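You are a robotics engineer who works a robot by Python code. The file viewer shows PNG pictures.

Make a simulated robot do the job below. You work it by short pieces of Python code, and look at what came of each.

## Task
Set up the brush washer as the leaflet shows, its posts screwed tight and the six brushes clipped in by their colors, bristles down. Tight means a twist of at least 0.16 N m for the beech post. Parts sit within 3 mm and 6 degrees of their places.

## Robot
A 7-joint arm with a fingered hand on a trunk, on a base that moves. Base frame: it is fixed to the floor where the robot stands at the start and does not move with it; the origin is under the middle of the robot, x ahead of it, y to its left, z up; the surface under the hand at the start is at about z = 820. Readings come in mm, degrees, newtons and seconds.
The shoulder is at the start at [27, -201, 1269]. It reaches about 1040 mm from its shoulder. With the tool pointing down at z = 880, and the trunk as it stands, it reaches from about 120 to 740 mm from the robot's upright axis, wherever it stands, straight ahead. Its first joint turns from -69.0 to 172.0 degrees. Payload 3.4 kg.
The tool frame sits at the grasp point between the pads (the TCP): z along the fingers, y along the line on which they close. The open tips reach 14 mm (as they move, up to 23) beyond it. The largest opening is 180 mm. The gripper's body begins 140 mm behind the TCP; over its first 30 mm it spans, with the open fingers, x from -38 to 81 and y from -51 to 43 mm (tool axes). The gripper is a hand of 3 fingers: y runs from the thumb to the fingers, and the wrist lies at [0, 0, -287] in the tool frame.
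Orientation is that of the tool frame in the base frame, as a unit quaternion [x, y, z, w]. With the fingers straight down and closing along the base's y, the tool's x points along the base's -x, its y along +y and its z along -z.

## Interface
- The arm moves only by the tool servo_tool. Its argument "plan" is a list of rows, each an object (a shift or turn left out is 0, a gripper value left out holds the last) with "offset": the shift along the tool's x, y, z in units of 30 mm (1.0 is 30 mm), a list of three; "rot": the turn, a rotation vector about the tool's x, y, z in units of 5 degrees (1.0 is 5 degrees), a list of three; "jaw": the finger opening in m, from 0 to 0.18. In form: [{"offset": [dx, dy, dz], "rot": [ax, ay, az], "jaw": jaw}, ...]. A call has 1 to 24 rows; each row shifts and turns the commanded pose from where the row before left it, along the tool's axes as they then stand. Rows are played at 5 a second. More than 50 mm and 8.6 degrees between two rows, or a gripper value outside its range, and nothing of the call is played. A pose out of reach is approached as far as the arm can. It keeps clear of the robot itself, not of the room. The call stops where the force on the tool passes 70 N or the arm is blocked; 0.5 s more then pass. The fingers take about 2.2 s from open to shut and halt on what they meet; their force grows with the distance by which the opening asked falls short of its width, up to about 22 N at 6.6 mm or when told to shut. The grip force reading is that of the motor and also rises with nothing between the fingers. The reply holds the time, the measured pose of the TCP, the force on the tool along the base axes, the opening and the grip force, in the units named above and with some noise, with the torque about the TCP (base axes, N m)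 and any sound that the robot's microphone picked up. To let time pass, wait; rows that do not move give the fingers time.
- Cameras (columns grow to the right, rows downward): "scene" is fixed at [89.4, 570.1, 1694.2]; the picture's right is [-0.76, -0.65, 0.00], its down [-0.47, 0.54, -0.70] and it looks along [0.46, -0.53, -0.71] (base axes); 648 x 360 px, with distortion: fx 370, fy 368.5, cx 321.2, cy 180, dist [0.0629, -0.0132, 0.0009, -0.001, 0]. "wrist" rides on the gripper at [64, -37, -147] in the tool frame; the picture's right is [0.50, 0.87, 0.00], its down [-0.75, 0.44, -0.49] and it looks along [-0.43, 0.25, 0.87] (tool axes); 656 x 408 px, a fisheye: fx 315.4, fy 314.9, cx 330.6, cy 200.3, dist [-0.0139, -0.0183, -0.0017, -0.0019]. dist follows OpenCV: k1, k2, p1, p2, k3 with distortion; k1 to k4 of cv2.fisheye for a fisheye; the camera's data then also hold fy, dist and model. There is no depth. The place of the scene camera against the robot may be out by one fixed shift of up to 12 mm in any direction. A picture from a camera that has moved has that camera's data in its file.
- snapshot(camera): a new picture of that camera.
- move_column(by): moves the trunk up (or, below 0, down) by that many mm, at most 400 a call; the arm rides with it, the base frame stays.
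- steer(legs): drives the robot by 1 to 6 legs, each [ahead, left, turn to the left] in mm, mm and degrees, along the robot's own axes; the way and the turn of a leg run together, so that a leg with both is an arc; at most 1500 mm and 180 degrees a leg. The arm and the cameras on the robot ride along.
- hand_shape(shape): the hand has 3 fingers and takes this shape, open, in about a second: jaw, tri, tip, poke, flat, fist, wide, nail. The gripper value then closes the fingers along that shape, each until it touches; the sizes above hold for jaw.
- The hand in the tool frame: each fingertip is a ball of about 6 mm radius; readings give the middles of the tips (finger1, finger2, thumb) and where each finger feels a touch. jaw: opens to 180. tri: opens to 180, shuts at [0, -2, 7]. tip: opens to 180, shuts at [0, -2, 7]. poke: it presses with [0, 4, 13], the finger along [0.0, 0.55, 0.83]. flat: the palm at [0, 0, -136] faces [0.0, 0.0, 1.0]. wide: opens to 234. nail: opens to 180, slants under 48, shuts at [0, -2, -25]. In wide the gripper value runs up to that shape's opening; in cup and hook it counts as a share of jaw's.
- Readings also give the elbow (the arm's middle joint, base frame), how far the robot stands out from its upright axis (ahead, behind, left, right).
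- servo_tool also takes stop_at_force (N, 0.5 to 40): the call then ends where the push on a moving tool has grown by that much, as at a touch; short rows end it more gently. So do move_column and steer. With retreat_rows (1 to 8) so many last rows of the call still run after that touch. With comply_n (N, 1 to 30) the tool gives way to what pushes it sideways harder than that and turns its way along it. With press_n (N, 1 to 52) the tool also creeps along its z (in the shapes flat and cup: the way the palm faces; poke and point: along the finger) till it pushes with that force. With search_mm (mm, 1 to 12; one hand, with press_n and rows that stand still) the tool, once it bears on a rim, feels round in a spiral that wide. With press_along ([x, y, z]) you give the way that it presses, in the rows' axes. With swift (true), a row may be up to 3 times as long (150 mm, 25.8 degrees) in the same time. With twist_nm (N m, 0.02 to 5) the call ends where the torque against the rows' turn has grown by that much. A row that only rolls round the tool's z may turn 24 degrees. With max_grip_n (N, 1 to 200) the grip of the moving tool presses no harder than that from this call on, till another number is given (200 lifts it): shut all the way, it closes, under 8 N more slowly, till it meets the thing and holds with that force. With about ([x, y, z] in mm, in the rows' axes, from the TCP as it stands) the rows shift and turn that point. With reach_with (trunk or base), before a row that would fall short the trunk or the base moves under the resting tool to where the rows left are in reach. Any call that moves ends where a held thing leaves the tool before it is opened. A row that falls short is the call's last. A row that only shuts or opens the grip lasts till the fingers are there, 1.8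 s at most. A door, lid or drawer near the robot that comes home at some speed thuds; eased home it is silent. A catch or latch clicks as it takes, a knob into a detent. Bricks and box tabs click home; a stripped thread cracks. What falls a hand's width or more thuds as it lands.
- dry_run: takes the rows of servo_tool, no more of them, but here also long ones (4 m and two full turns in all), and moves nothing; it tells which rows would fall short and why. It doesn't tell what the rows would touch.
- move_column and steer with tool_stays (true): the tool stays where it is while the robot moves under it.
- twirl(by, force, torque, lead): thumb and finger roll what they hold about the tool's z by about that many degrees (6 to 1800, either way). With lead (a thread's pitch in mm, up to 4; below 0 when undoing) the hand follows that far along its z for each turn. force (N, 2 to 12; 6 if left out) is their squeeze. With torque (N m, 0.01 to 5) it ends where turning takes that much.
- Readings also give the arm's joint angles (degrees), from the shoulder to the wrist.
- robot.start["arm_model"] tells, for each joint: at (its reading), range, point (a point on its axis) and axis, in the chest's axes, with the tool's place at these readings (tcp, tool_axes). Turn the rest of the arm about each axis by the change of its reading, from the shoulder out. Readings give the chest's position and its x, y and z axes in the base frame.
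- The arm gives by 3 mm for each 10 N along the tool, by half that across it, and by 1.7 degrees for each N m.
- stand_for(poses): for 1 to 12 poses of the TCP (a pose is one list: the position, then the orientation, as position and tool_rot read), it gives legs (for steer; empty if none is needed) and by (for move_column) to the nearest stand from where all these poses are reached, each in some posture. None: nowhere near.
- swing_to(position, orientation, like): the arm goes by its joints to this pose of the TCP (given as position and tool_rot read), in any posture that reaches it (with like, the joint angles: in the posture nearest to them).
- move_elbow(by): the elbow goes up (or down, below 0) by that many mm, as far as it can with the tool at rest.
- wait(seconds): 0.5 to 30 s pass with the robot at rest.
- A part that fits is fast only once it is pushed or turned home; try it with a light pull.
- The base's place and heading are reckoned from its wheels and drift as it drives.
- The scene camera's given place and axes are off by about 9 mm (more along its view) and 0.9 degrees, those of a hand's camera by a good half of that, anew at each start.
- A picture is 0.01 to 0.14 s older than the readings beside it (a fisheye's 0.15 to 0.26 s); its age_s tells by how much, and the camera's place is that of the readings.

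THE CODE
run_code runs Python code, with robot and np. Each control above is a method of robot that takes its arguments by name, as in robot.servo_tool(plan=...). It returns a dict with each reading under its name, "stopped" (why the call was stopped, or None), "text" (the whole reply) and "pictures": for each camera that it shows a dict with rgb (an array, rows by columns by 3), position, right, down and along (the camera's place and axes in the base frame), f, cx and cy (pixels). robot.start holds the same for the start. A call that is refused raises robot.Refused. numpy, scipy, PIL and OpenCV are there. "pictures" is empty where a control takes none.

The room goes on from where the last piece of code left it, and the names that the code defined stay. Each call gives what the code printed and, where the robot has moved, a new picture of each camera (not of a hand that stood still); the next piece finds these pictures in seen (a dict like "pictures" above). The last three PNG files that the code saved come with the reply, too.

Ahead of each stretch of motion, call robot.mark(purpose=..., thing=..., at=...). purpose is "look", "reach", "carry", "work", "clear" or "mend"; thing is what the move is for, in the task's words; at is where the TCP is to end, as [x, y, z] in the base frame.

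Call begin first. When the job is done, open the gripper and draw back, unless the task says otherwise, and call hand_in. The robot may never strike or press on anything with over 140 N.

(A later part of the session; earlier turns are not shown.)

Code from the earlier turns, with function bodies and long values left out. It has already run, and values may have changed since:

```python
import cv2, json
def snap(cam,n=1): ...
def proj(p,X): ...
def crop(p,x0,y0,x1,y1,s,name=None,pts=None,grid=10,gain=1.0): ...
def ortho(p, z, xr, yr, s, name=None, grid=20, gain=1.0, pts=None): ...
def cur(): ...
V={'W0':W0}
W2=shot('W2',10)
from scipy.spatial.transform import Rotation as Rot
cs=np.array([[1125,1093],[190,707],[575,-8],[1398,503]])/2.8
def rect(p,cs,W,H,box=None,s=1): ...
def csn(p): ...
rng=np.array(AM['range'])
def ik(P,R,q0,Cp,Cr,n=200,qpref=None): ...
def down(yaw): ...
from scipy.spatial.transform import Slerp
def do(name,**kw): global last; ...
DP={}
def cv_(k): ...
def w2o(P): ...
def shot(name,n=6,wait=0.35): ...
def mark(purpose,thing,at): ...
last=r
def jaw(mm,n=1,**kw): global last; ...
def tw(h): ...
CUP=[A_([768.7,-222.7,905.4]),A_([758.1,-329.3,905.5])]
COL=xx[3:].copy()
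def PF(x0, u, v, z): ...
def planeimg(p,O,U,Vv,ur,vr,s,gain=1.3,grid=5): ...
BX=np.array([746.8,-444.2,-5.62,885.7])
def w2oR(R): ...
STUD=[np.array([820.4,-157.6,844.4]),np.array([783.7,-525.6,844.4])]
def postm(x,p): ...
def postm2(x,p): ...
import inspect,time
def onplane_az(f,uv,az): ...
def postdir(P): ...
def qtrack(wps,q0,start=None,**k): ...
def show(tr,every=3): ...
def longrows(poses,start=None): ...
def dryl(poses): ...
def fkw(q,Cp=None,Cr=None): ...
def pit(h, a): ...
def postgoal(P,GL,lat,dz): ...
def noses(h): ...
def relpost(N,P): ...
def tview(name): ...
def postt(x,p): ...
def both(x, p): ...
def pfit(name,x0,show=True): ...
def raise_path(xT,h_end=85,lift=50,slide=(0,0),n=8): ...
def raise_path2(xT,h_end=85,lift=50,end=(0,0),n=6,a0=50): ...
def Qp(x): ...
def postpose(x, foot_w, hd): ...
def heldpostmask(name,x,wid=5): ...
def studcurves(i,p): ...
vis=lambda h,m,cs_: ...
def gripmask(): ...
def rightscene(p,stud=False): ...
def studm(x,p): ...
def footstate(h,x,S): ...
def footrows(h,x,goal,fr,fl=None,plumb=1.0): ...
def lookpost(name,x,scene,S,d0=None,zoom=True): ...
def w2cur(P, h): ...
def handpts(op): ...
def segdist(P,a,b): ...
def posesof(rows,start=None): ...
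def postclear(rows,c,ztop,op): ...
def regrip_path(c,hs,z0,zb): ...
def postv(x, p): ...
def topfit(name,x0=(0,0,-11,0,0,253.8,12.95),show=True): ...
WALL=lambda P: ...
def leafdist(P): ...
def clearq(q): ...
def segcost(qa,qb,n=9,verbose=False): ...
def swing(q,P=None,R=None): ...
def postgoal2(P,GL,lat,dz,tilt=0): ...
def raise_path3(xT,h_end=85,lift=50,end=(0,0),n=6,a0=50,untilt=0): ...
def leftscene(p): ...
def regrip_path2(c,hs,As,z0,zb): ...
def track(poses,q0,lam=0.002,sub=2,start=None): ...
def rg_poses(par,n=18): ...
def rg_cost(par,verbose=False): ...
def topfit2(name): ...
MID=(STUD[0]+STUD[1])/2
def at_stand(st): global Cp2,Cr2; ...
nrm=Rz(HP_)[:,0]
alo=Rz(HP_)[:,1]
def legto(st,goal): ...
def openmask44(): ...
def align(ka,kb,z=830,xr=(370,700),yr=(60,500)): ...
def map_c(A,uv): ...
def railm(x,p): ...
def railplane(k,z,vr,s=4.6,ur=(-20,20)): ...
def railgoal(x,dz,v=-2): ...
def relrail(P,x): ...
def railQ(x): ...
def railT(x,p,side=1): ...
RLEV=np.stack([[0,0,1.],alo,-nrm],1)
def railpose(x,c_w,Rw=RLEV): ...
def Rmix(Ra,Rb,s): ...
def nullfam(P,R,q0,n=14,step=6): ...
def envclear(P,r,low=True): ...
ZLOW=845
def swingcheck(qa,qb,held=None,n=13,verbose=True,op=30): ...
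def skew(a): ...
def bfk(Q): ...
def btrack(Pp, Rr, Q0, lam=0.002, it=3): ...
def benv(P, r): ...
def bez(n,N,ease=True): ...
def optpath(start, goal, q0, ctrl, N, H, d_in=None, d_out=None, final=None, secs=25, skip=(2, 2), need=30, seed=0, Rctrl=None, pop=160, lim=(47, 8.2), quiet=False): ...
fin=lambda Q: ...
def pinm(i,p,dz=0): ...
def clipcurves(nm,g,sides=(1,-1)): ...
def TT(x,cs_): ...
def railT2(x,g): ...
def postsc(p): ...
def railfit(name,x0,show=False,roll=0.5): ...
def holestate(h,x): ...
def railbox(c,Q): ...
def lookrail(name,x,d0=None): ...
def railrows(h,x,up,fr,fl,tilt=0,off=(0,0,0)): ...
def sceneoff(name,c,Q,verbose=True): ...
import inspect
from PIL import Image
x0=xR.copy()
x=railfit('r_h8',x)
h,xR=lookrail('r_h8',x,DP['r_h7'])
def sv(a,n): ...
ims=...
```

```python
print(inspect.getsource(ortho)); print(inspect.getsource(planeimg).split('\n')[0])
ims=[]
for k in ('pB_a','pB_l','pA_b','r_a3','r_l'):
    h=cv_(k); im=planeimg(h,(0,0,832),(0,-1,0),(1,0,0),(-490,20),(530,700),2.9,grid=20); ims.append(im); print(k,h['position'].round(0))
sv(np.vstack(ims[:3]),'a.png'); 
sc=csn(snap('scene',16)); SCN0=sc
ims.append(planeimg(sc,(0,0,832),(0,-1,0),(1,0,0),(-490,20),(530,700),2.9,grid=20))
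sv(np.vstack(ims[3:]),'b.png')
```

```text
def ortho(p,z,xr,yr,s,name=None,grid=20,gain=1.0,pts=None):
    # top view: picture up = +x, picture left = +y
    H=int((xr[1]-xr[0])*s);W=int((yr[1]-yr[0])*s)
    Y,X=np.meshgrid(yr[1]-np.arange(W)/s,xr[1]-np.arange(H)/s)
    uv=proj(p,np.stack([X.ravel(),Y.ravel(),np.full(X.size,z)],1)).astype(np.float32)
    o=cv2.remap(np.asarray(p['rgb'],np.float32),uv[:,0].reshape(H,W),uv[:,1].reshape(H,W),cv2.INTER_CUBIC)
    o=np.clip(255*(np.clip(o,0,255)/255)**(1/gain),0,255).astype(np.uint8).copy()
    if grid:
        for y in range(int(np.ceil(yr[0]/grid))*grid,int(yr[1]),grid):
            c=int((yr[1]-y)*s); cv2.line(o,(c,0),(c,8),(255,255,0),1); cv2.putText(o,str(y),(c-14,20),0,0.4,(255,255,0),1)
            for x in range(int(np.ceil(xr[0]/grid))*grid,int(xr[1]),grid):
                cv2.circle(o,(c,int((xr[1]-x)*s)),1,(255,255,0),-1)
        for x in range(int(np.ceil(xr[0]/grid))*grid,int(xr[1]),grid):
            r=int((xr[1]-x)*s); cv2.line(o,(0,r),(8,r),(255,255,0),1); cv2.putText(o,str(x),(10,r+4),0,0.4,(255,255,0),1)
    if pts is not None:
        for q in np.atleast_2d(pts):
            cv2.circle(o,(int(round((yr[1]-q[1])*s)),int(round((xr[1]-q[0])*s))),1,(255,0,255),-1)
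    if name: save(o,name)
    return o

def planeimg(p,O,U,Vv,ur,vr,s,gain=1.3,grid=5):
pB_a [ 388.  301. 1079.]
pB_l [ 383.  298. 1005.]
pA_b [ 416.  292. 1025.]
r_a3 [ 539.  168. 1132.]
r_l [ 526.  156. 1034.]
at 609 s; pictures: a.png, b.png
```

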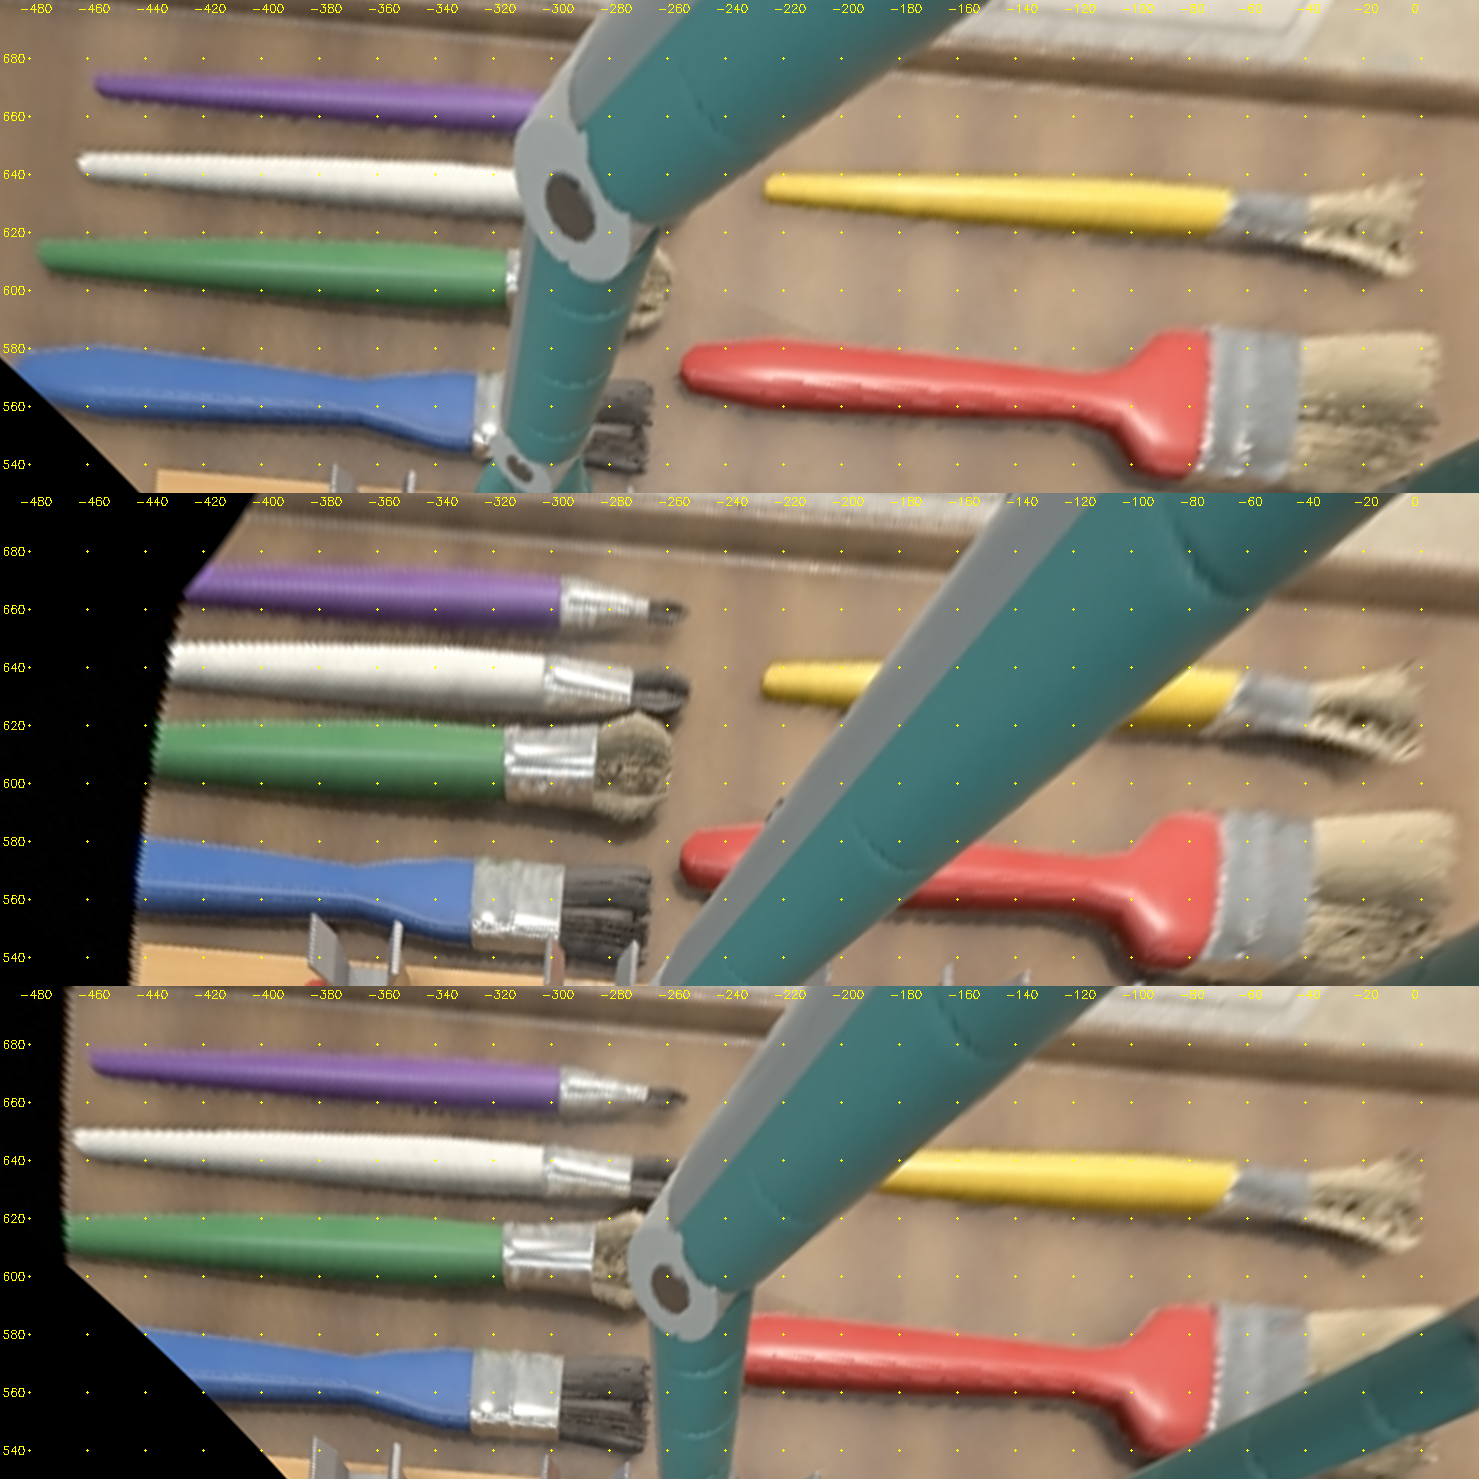

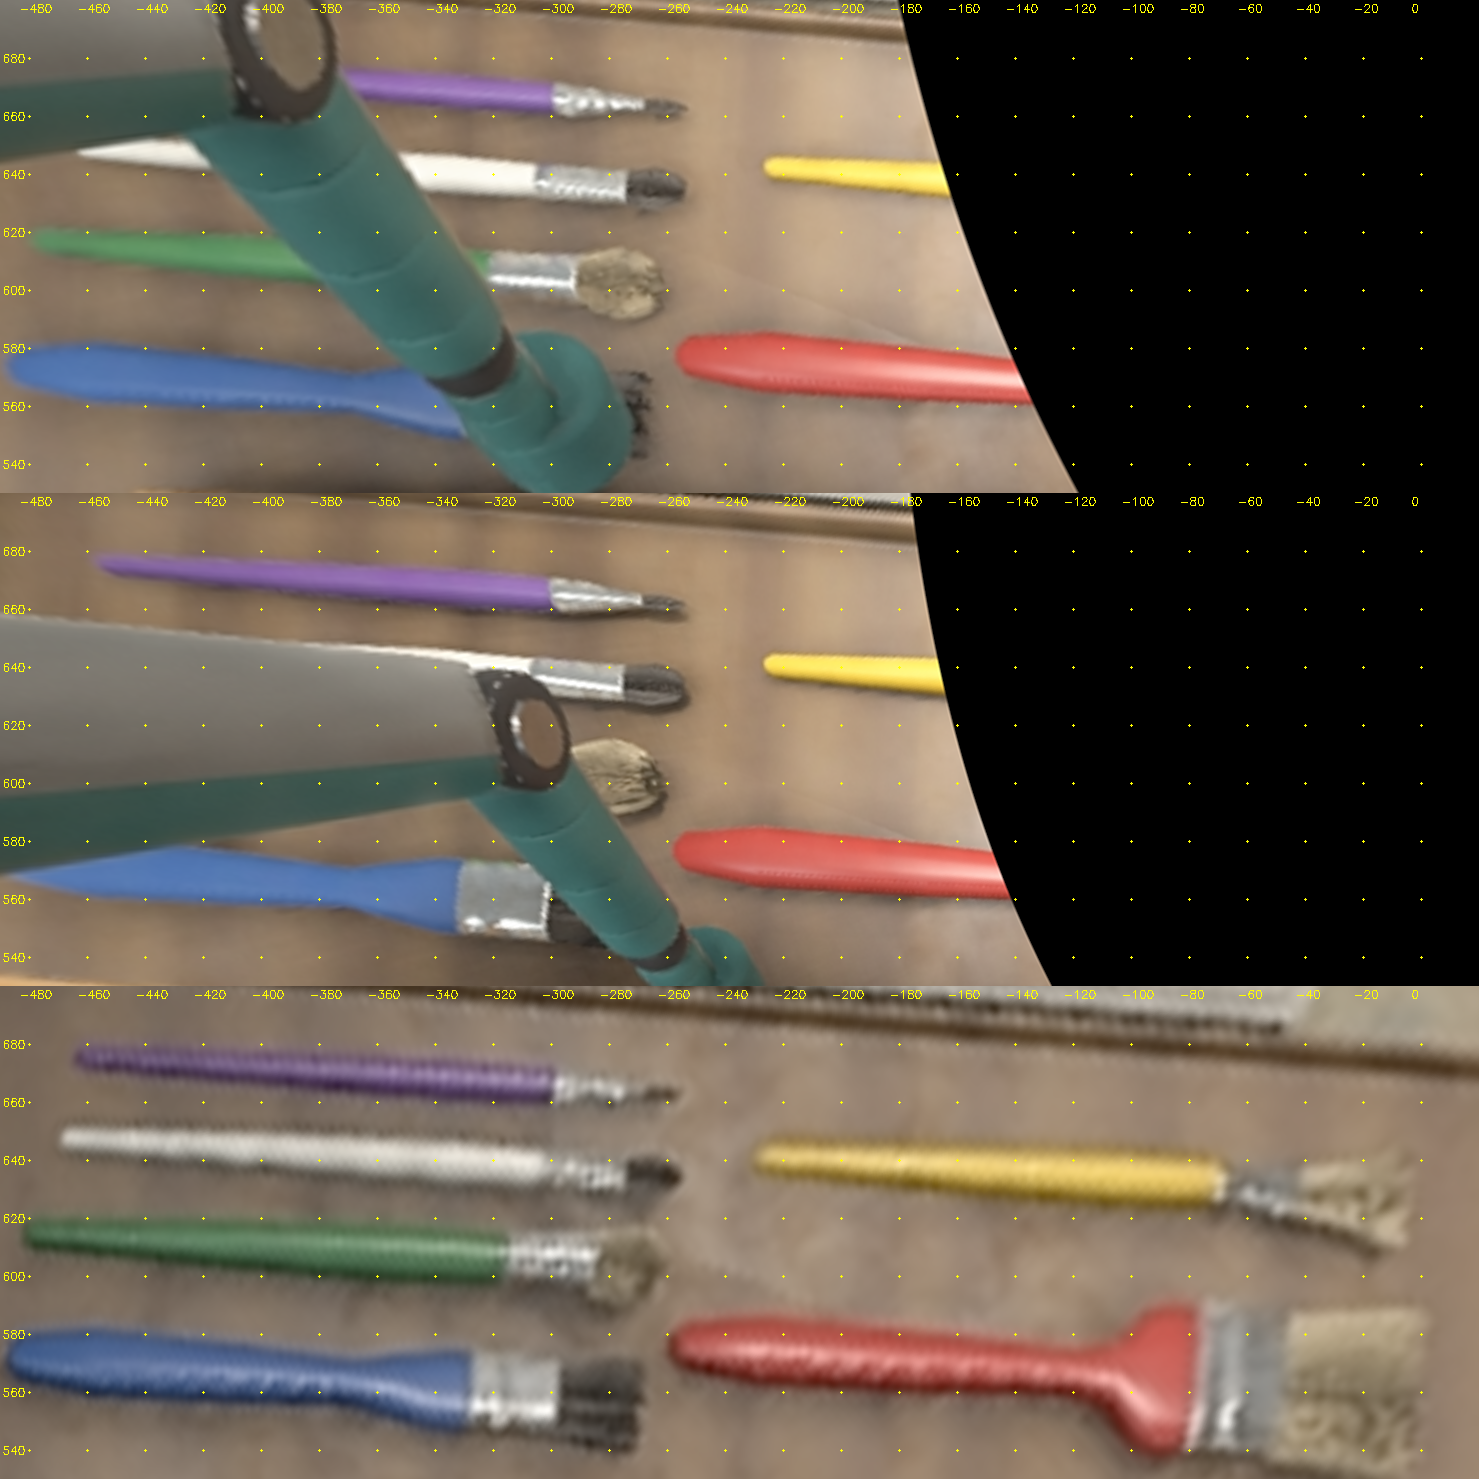

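```python
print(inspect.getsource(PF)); print('BX',BX,'CUP',CUP,'COL',COL); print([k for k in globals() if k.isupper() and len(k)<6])
a=rect(W2,cs,420,297,(215,200,315,290),11); a=np.clip(a,0,255).astype(np.uint8).copy()
for x in range(220,315,5):
    cv2.putText(a,str(x),(int((x-215)*11)-10,12),0,0.4,(255,0,0),1)
    for y in range(205,290,5): cv2.circle(a,(int((x-215)*11),int((y-200)*11)),1,(255,0,0),-1)
for y in range(205,290,5): cv2.putText(a,str(y),(2,int((y-200)*11)+4),0,0.4,(255,0,0),1)
sv(a,'a.png')
```

```text
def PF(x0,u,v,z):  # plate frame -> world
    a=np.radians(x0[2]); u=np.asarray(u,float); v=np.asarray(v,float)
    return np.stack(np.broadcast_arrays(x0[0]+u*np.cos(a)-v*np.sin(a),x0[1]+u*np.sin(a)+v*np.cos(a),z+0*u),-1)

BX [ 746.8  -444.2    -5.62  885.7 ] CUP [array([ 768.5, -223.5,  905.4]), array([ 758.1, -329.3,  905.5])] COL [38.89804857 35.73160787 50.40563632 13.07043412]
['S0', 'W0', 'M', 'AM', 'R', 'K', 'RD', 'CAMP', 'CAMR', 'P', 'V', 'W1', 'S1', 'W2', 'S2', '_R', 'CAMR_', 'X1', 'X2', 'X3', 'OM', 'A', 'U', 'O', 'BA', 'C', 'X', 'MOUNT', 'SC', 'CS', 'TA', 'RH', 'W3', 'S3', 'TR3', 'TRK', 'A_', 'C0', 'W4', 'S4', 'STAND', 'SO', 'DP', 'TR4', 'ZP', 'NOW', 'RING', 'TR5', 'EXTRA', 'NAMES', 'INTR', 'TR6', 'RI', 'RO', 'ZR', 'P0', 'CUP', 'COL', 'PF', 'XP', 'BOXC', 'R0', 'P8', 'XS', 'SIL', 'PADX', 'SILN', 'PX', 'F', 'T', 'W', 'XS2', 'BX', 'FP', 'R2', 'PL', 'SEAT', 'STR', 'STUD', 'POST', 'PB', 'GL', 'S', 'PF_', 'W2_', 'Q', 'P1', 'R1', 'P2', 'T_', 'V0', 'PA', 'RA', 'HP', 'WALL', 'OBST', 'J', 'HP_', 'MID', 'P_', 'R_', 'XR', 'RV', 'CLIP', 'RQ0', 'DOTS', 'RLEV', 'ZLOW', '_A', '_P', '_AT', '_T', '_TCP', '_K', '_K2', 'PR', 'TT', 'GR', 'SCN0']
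at 609 s; pictures: a.png
```

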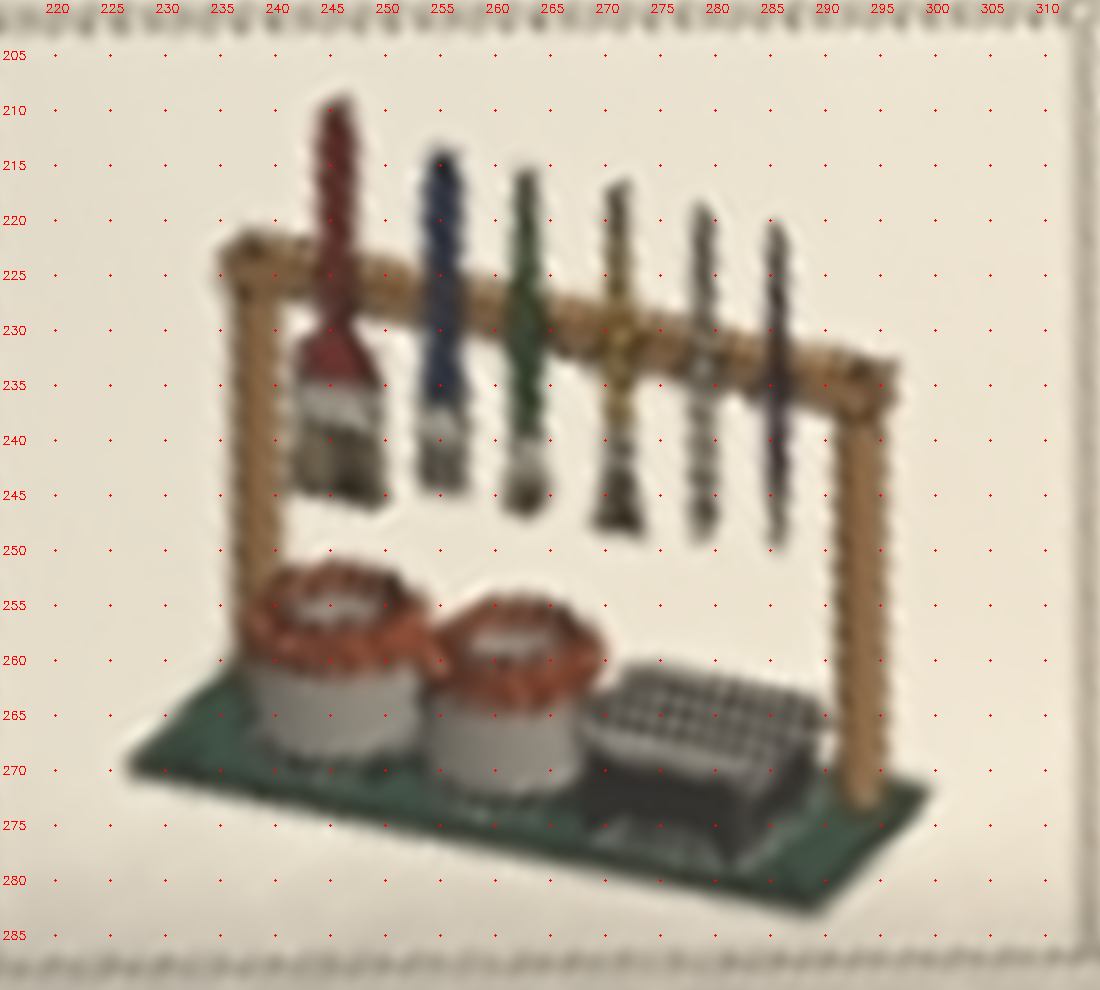

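```python
src=inspect.getsource(optpath).replace("lim=(47,8.2),quiet=False):","lim=(47,8.2),quiet=False,rv_=None):").replace("W=bez(7,N);","rv=rv if rv_ is None else np.array(rv_); W=bez(7,N);")
exec(src)
Cp2=np.array(last['chest position']); Cr2=np.array(last['chest axes']).T
OBST=[(w2o([*STUD[i][:2],830]),w2o([*STUD[i][:2],1113]),13) for i in (0,1)]
RC=np.r_[MID[:2],1096.7]
OBST.append((w2o(RC+190*alo-7*nrm),w2o(RC-190*alo-7*nrm),24))
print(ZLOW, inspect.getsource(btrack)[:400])
q0=np.array(last['joint angles']); p0,R0=cur()
Pg=w2o([569.7,162.3,895]); Rg=w2oR(down(265.6))
for q in nullfam(Pg,Rg,[65,10,-75,70,-119,90,-120],n=8,step=10): print(q.round(0),fkw(q)[2][3].round(0))
rv=np.degrees(Rot.from_matrix(Rg@R0.T).as_rotvec()); print(rv,np.linalg.norm(rv),rng.T)
```

```text
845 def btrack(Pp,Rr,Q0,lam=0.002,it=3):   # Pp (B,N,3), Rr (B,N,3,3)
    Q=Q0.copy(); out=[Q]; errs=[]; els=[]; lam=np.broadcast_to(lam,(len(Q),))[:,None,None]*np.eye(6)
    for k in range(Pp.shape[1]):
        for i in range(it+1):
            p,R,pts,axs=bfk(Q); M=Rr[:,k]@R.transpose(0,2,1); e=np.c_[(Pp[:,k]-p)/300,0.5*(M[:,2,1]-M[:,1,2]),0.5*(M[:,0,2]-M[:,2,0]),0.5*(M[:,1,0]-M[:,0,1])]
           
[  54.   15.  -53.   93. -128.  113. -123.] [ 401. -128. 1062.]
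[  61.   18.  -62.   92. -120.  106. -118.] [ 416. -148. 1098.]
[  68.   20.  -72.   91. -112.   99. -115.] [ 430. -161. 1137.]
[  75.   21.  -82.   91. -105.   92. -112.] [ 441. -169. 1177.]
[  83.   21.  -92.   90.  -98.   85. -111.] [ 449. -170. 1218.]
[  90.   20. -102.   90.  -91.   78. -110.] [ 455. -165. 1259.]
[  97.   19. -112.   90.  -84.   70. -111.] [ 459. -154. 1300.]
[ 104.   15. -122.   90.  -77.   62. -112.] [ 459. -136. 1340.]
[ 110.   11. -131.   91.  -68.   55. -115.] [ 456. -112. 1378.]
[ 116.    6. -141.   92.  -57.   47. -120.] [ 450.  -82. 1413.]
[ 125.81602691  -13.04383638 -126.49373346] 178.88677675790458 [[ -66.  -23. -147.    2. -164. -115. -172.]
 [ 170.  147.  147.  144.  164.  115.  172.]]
at 609 s; pictures: none, as the robot has not moved
```

```python
nO=w2oR(np.eye(3))@nrm; aO=w2oR(np.eye(3))@alo
pa=p0-nO*45; qa,_,_=ik(pa,R0,q0,Cp2,Cr2)
rv_=-rv/np.linalg.norm(rv)*(360-np.linalg.norm(rv))
H=handpts(46)[::2]
ctrl=[pa+(Pg-pa)*s+np.array([-60,0,40])*np.sin(np.pi*s) for s in (.2,.42,.65,.85)]
fin=lambda Q:np.maximum(0,Q[:,5]-98)**2*0.5
ps,J=optpath((pa,R0),(Pg,Rg),qa,ctrl,24,H,d_in=-nO*35,d_out=np.array([0,0,35.]),final=fin,secs=40,skip=(2,1),need=35,lim=(47,8.4),rv_=rv_)
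for p,R in ps[::2]: print(p.round(0),R[:,2].round(2),R[:,0].round(2))
```

```text
gens 102 cost 532
len 584 turn 182 maxrow 47 mm 9.1 deg; clear [ 13.  23.  34.  45.  57.  69.  84. 110. 123. 109.  93.  78.  64.  52.
  44.  39.  38.  39.  42.  46.  47.  43.  36.  32.] arm 186.0 
  end [[77.0, 21.0, -84.0, 90.0, -103.0, 91.0, -112.0], [70.0, 21.0, -74.0, 91.0, -110.0, 98.0, -114.0]] maxstep 10.0 margin 17.0 err 0.001 elbow [ 443. -170. 1185.]
[ 745. -330. 1092.] [ 0.99 -0.11 -0.  ] [-0.11 -0.99  0.02]
[ 726. -274. 1082.] [ 1.    0.02 -0.05] [ 0.03 -0.99  0.17]
[ 707. -184. 1067.] [ 0.97  0.21 -0.13] [ 0.24 -0.89  0.38]
[ 685.  -97. 1047.] [ 0.91  0.35 -0.22] [ 0.42 -0.72  0.55]
[ 657.  -18. 1020.] [ 0.82  0.47 -0.33] [ 0.55 -0.49  0.67]
[625.  51. 986.] [ 0.7   0.55 -0.46] [ 0.65 -0.21  0.73]
[597. 105. 953.] [ 0.55  0.57 -0.61] [0.69 0.09 0.71]
[579. 138. 928.] [ 0.4   0.54 -0.74] [0.67 0.39 0.64]
[574. 149. 916.] [ 0.25  0.47 -0.85] [0.57 0.64 0.52]
[576. 149. 914.] [ 0.13  0.34 -0.93] [0.41 0.84 0.36]
[574. 153. 912.] [ 0.04  0.15 -0.99] [0.22 0.96 0.16]
[568. 164. 899.] [ 0.    0.01 -1.  ] [0.08 1.   0.01]
at 609 s; pictures: none, as the robot has not moved
```

```python
def optgeo(start,goal,q0,ctrl,H,d_in,d_out,final=None,secs=25,need=30,rv_=None,N=28,pop=160,seed=0,Rctrl=None,c0=None,c1=None,slope=0.45,wj=1.0):
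    (pa,Ra),(pb,Rb)=start,goal; rv=np.degrees(Rot.from_matrix(Rb@Ra.T).as_rotvec()) if rv_ is None else np.array(rv_); rs_=np.random.RandomState(seed)
    from scipy.special import comb
    def WB(n): t=np.arange(1,n+1)/n; return np.stack([comb(7,i)*t**i*(1-t)**(7-i) for i in range(8)],1)
    mu=np.r_[np.array(ctrl,float).ravel(),(np.outer([.17,.39,.61,.83],rv) if Rctrl is None else np.array(Rctrl)).ravel()]; sg=np.r_[[35.]*12,[10.]*12]
    def poses(X,W=WB(N)):
        B=len(X); C=np.concatenate([np.broadcast_to([pa,pa+d_in],(B,2,3)),X[:,:12].reshape(B,4,3),np.broadcast_to([pb+d_out,pb],(B,2,3))],1)
        D=np.concatenate([np.zeros((B,2,3)),X[:,12:].reshape(B,4,3),np.broadcast_to([rv,rv],(B,2,3))],1)
        return W@C,(Rot.from_rotvec(np.radians(W@D).reshape(-1,3)).as_matrix()@Ra).reshape(B,len(W),3,3)
    fam=nullfam(pa,Ra,q0,n=1,step=4); variants=[(np.array(fam[0]),0.008),(np.array(fam[-1]),0.0008)]
    c0=benv(pa+H[:,:3]@Ra.T,H[:,3]).min()-2; c1=benv(pb+H[:,:3]@Rb.T,H[:,3]).min()-2
    def cost(X,verbose=False):
        P,R=poses(X); B=len(X); dP=np.linalg.norm(np.diff(np.concatenate([np.broadcast_to(pa,(B,1,3)),P],1),axis=1),axis=2)
        R_=np.concatenate([np.broadcast_to(Ra,(B,1,3,3)),R],1); an=np.degrees(np.arccos(np.clip(((R_[:,1:]*R_[:,:-1]).sum((2,3))-1)/2,-1,1)))
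        J=0.15*dP.sum(1)+0.3*an.sum(1)+14*np.sqrt((dP/44)**2+(an/8)**2).sum(1)
        S=P[:,:,None]+np.einsum('bnij,kj->bnki',R,H[:,:3]); c=benv(S,H[:,3]).min(2)
        nd=np.minimum(need,np.minimum(c0+slope*np.linalg.norm(P-pa,axis=2),c1+slope*np.linalg.norm(P-pb,axis=2)))
        J+=(np.maximum(0,nd-c)**2).sum(1)*0.6
        Q,er,el=btrack(np.concatenate([P]*2),np.concatenate([R]*2),np.concatenate([np.tile(v[0],(B,1)) for v in variants]),np.repeat([v[1] for v in variants],B))
        D=np.diff(Q,axis=1); mg=np.minimum(Q-rng[:,0],rng[:,1]-Q); ca=benv(np.stack([el[:,:,0],el[:,:,1],el.mean(2)],2),62).min(2)
        K=wj*(np.linalg.norm(D,axis=2).sum(1)*0.5+np.abs(D).max((1,2))*2)+3e3*np.maximum(0,er.max(1)-0.008)+(np.maximum(0,14-mg)**2).sum((1,2))*0.3+(np.maximum(0,25-ca)**2).sum(1)*0.5
        if final is not None: K=K+final(Q[:,-1])
        if verbose: print('len %.0f turn %.0f; clear'%(dP.sum(),an.sum()),c[0].round(0),'arm',ca.min().round(0),'\n  end',Q[:,-1].round(0).tolist(),'maxstep',np.abs(D).max().round(0),'margin',mg.min().round(0),'min|q6|',np.abs(Q[:,:,5]).min().round(0),'err',er.max().round(3),'elbow',el[0,-1,0].round(0))
        return J+K[:B]/2+K[B:]/2
    t0=time.time(); best=(1e18,mu); Cv=np.diag(sg**2); g=0
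    while time.time()-t0<secs:
        X=rs_.multivariate_normal(mu,Cv,pop); X[0]=best[1]; X[1]=mu; J=cost(X); o=np.argsort(J)[:pop//6]; w=np.log(len(o)+.5)-np.log(np.arange(1,len(o)+1)); w/=w.sum()
        if J[o[0]]<best[0]: best=(J[o[0]],X[o[0]].copy())
        D=X[o]-mu; Cv=0.7*Cv+0.3*(D.T*w)@D+np.diag((sg*0.01)**2); mu=w@X[o]; g+=1
    print('gens',g,'cost %.0f'%best[0]); cost(best[1][None],True)
    P,R=poses(best[1][None],WB(300)); return np.vstack([pa,P[0]]),np.concatenate([Ra[None],R[0]])
def retime(G,i0=0,i1=None,vmax=45,wmax=8.3,ease=(0.4,0.75),easeout=(0.35,0.7),n=None):
    P,R=G; P=P[i0:i1]; R=R[i0:i1]; dP=np.linalg.norm(np.diff(P,axis=0),axis=1); an=np.degrees(Rot.from_matrix(R[1:]@R[:-1].transpose(0,2,1)).magnitude())
    S=np.r_[0,np.cumsum(((dP/vmax)**8+(an/wmax)**8)**(1/8))]; N=len(ease)+len(easeout)
    while True:
        v=np.r_[ease,np.ones(N-len(ease)-len(easeout)),easeout[::-1]]
        if v.sum()>=S[-1] and (n is None or N>=n): break
        N+=1
    ss=np.minimum(np.cumsum(v)*S[-1]/v.sum(),S[-1]); sl=Slerp(S,Rot.from_matrix(R))
    return [(np.array([np.interp(s,S,P[:,k]) for k in range(3)]),sl(s).as_matrix()) for s in ss]
Pg=w2o([569.7,162.3,862]); H=handpts(46)[::2]
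ctrl=[p0+(Pg-p0)*s+np.array([-70,0,45])*np.sin(np.pi*s) for s in (.15,.38,.62,.85)]
G=optgeo((p0,R0),(Pg,Rg),q0,ctrl,H,-nO*65,np.array([0,0,55.]),final=fin,secs=40,need=40,rv_=rv_,slope=0.6)
ps=retime(G); print(len(ps))
for p,R in ps: print(p.round(0),R[:,2].round(2),R[:,0].round(2))
```

```text
gens 109 cost 681
len 639 turn 185; clear [-10.   5.  16.  27.  34.  40.  43.  46.  49.  52.  57.  65.  75.  86.
 101.  97.  85.  74.  65.  58.  53.  49.  45.  41.  35.  25.  12.  -2.] arm 179.0 
  end [[63.0, 20.0, -70.0, 90.0, -117.0, 99.0, -117.0], [67.0, 21.0, -76.0, 89.0, -112.0, 95.0, -115.0]] maxstep 7.0 margin 16.0 min|q6| 15.0 err 0.0 elbow [ 418. -157. 1109.]
26
[ 777. -336. 1091.] [ 0.99 -0.11  0.  ] [-0.11 -0.99  0.02]
[ 747. -325. 1085.] [ 1.   -0.09 -0.01] [-0.09 -0.99  0.07]
[ 724. -298. 1079.] [ 1.   -0.03 -0.04] [-0.02 -0.98  0.17]
[ 716. -268. 1077.] [ 0.99  0.03 -0.1 ] [ 0.05 -0.96  0.28]
[ 714. -237. 1073.] [ 0.99  0.08 -0.15] [ 0.13 -0.92  0.38]
[ 713. -206. 1068.] [ 0.97  0.13 -0.21] [ 0.22 -0.86  0.46]
[ 711. -176. 1059.] [ 0.95  0.18 -0.26] [ 0.3  -0.79  0.54]
[ 707. -147. 1047.] [ 0.92  0.22 -0.32] [ 0.38 -0.7   0.61]
[ 701. -119. 1033.] [ 0.89  0.26 -0.38] [ 0.46 -0.6   0.66]
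[ 692.  -92. 1017.] [ 0.85  0.29 -0.44] [ 0.53 -0.49  0.7 ]
[ 683.  -66. 1000.] [ 0.81  0.33 -0.49] [ 0.59 -0.37  0.72]
[672. -42. 984.] [ 0.75  0.35 -0.55] [ 0.64 -0.24  0.73]
[662. -20. 969.] [ 0.7   0.38 -0.61] [ 0.69 -0.11  0.72]
[653.   1. 957.] [ 0.63  0.39 -0.67] [0.72 0.02 0.69]
[644.  20. 947.] [ 0.57  0.4  -0.72] [0.73 0.15 0.66]
[636.  38. 939.] [ 0.5   0.4  -0.77] [0.73 0.28 0.62]
[629.  55. 933.] [ 0.43  0.39 -0.82] [0.72 0.41 0.57]
[622.  71. 927.] [ 0.35  0.37 -0.86] [0.68 0.53 0.51]
[615.  86. 921.] [ 0.29  0.34 -0.9 ] [0.63 0.64 0.44]
[608. 101. 916.] [ 0.22  0.3  -0.93] [0.57 0.74 0.37]
[601. 115. 910.] [ 0.16  0.25 -0.95] [0.49 0.82 0.3 ]
[594. 128. 904.] [ 0.11  0.2  -0.97] [0.4  0.89 0.23]
[586. 141. 896.] [ 0.06  0.14 -0.99] [0.29 0.94 0.15]
[577. 153. 885.] [ 0.03  0.07 -1.  ] [0.19 0.98 0.07]
[571. 161. 874.] [ 0.01  0.02 -1.  ] [0.11 0.99 0.02]
[568. 165. 862.] [-0.  0. -1.] [0.07 1.   0.  ]
at 609 s; pictures: none, as the robot has not moved
```

```python
i1=next(i for i in range(300,200,-1) if len(retime(G,0,i,wmax=8.5))<=24)
ps=retime(G,0,i1,wmax=8.5); print(i1,ps[-1][0],ps[-1][1][:,2])
r=dryl(ps)
if 'short' not in r['text'].split('\nfingertips')[0] or True:
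    print(r['text'][:600])
```

```text
288 [573.23490697 158.55851284 878.90199194] [ 0.01361284  0.0379202  -0.99918805]
every row is in reach
every row is in reach
fingertips at the last pose, as now bent (base frame): [[585.0, 162.0, 874.0], [583.0, 152.0, 873.0], [554.0, 163.0, 869.0]]
at 609 s; pictures: scene, wrist
```

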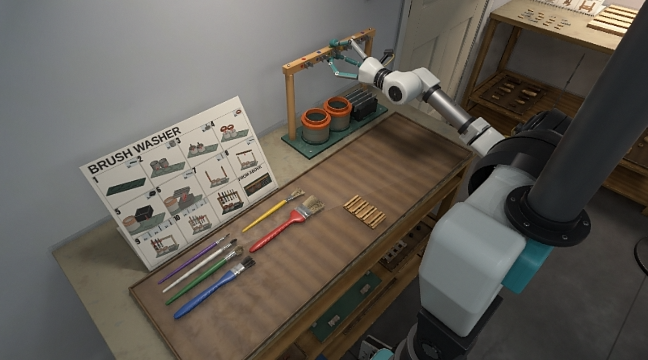

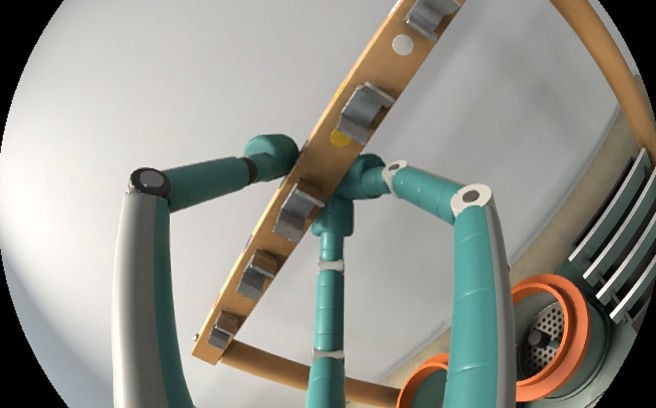

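```python
mark('clear','rail',p0-nO*45)
r=jaw(64)
shot('r_s',8,wait=0.3)
rows=longrows(ps,(p0,R0)); rows[8]['jaw']=0.046
mark('reach','red brush',ps[-1][0])
r=do('servo_tool',plan=rows)
h=shot('red_a',10,wait=0.4)
sc=csn(snap('scene',12)); V['red_a']['sc']=sc
crop(sc,270,10,390,110,10,'a.png',pts=proj(sc,np.vstack(railbox(RC,RLEV))),gain=1.2)
sv(cv2.resize(np.clip(h['rgb'],0,255).astype(np.uint8),None,fx=2.5,fy=2.5,interpolation=cv2.INTER_CUBIC),'b.png')
```

```text
t 611.3 stopped: None | pos [794.3, -337.7, 1093.2] z [ 0.993 -0.117 -0.   ] y [-0.002 -0.015 -1.   ] F [0.1, -0.1, -0.7] T [-0.02, -0.01, -0.03] open 64.6 gf 0.0
   q [12.5, 43.6, 5.9, 93.5, -137.7, 17.8, -0.2] tips [[33.1, 18.8, 7.5], [-33.3, 19.1, 7.6], [0.2, -38.8, 7.0]]
    {'mean force': [-0.18, 0.25, -0.28], "joints allow a turn about the tool's z of": [290.0, -210.0]}
t 617.3 stopped: None | pos [579.1, 160.5, 877.8] z [ 0.011  0.036 -0.999] y [ 0.99  -0.144  0.006] F [0.4, 0.4, -0.1] T [0.01, -0.01, 0.01] open 45.8 gf 0.1
   q [65.6, 21.5, -69.9, 91.6, -113.6, 97.8, -112.3] tips [[25.9, 15.5, 6.5], [-25.2, 15.0, 7.9], [-0.1, -29.7, 7.4]]
    {"joints allow a turn about the tool's z of": [290.0, -60.0]}
at 617 s; pictures: scene, wrist, a.png, b.png
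```

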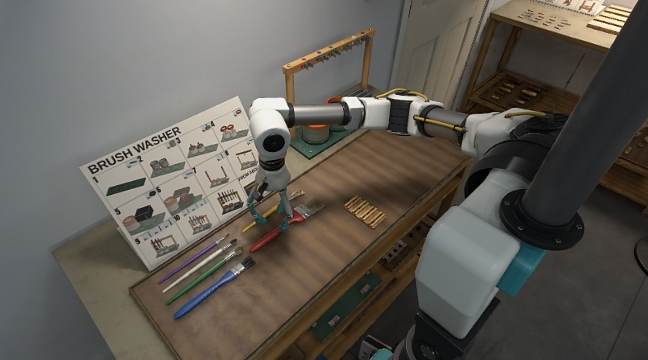

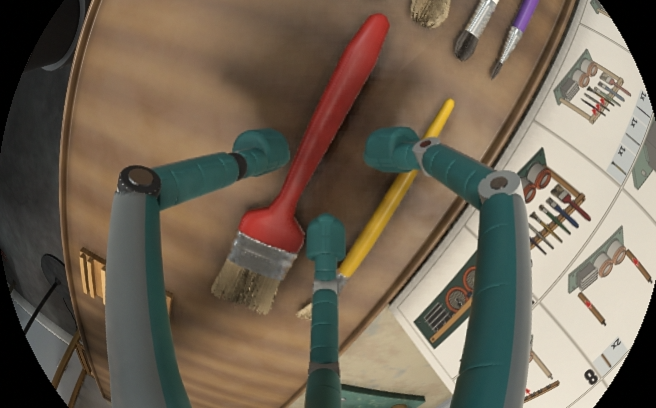

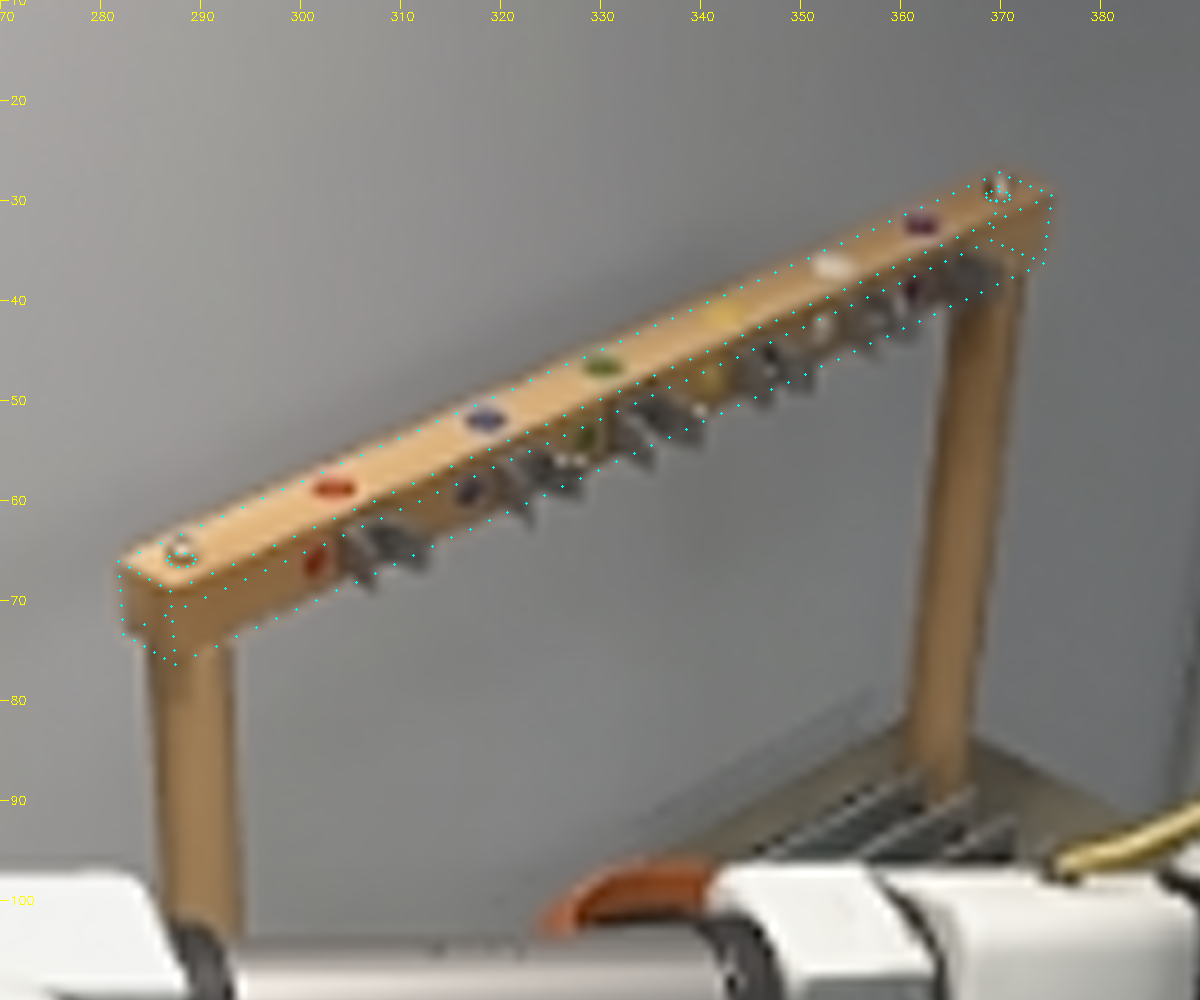

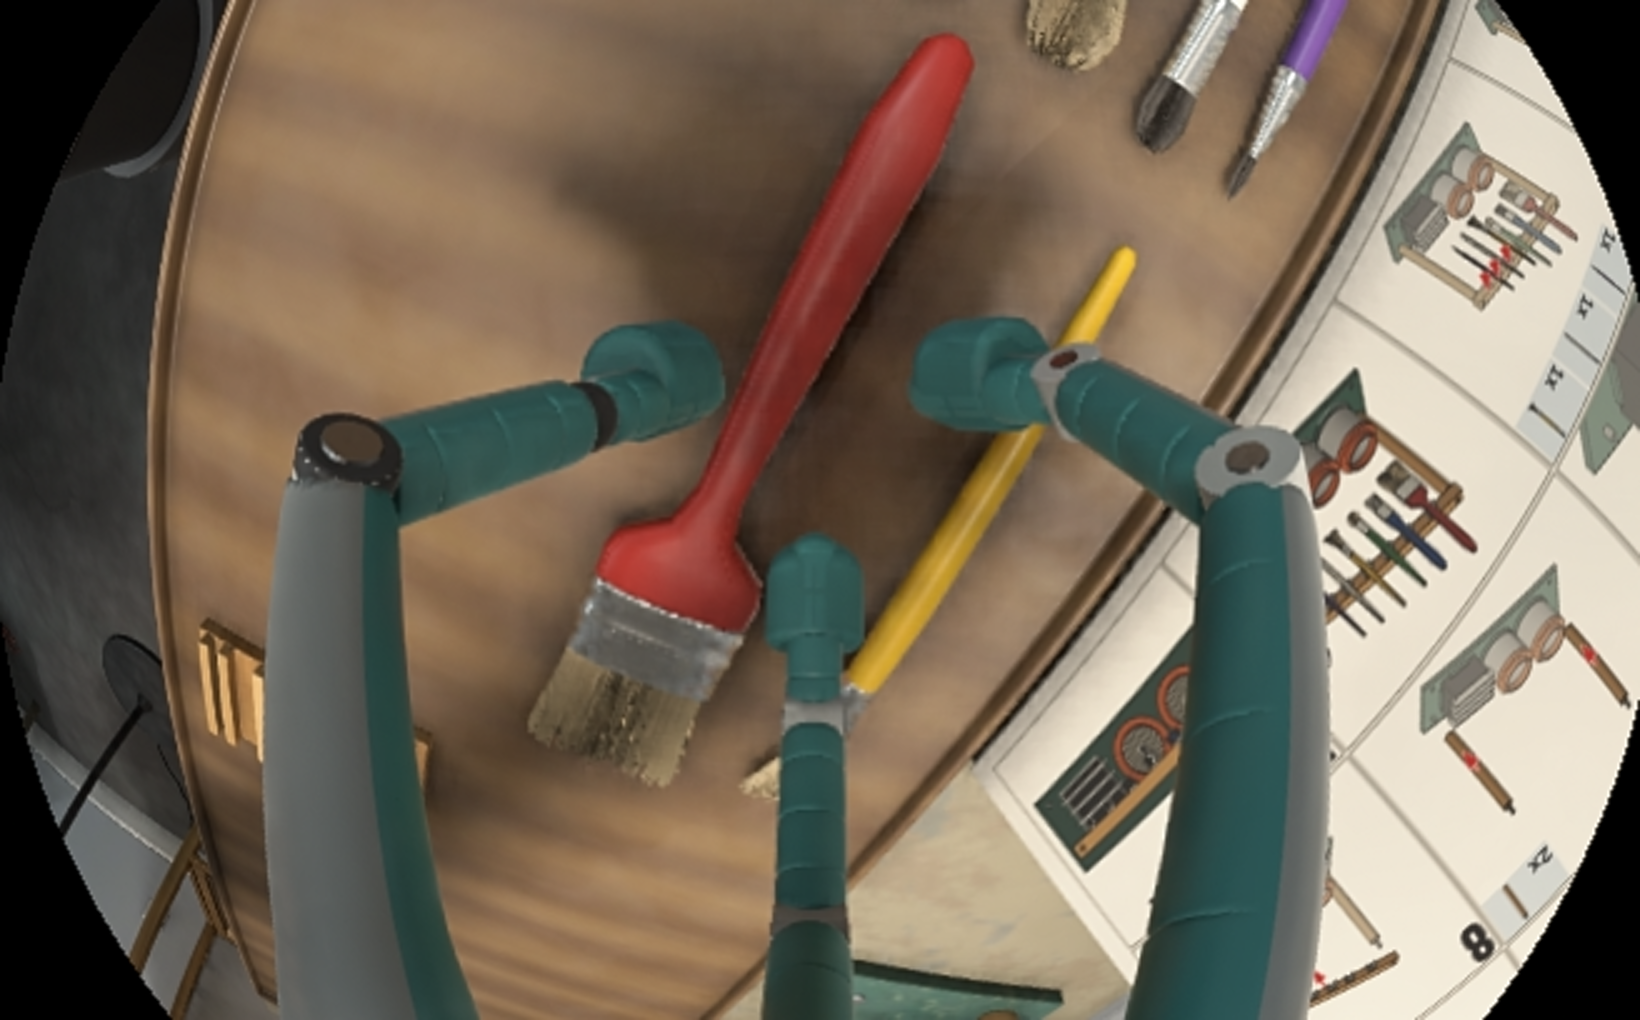

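```python
h=shot('red_a',40,wait=0.1); V['red_a']['sc']=sc
w2=cv_('W2')
def lpt(x,uv):
    uv=np.atleast_2d(np.array(uv,float)); Q=Rot.from_rotvec(x[3:6]).as_matrix(); return x[:3]+np.c_[uv[:,0]*x[6],uv[:,1]*x[7],0*uv[:,0]]@Q.T
Q0=np.stack([-np.array([0.093,0.996,0]),-np.array([160,-15,268.])/312.5],1); Q0=np.c_[Q0,np.cross(Q0[:,0],Q0[:,1])]
x0=np.r_[900,455,1090,Rot.from_matrix(Q0).as_rotvec(),1,1]
from scipy.optimize import least_squares as LS
def f(x): return np.r_[(proj(w2,lpt(x,[[0,0],[420,0],[420,297],[0,297]]))-cs).ravel(),(proj(h,lpt(x,[[420,297]]))-[390,306]).ravel(),(x[6]-x[7])*20]
s=LS(f,x0); XL=s.x; print(XL.round(3),s.fun.round(1),lpt(XL,[[0,0],[420,0],[420,297],[0,297]]).round(0))
def lrect(p,x,box,s):
    u,v=np.meshgrid(box[0]+np.arange(int((box[2]-box[0])*s))/s,box[1]+np.arange(int((box[3]-box[1])*s))/s); uv=proj(p,lpt(x,np.c_[u.ravel(),v.ravel()])).astype(np.float32)
    return cv2.remap(np.asarray(p['rgb'],np.float32),uv[:,0].reshape(u.shape),uv[:,1].reshape(u.shape),cv2.INTER_LANCZOS4)
def lgrid(a,box,s,g=5):
    a=np.clip(a,0,255).astype(np.uint8).copy()
    for x in range(int(box[0]//g+1)*g,box[2],g):
        cv2.putText(a,str(x),(int((x-box[0])*s)-10,12),0,0.4,(255,0,0),1)
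        for y in range(int(box[1]//g+1)*g,box[3],g): cv2.circle(a,(int((x-box[0])*s),int((y-box[1])*s)),1,(255,0,0),-1)
    for y in range(int(box[1]//g+1)*g,box[3],g): cv2.putText(a,str(y),(2,int((y-box[1])*s)+4),0,0.4,(255,0,0),1)
    return a
b=(100,170,425,300); sv(np.vstack([lgrid(lrect(h,XL,b,5),b,5,10),lgrid(lrect(w2,XL,b,5),b,5,10)]),'a.png')
b=(220,200,305,290); sv(lgrid(lrect(h,XL,b,13),b,13),'b.png')
```

```text
[ 865.732  438.245 1085.685   -1.515    1.655   -0.969    0.969    0.989] [ 0.1  0.2  0.3 -0.1 -0.1  1.1 -0.2  0.1 -1.1 -0.3 -0.4] [[ 866.  438. 1086.]
 [ 830.   33. 1085.]
 [ 687.   46.  829.]
 [ 723.  451.  829.]]
at 617 s; pictures: a.png, b.png
```

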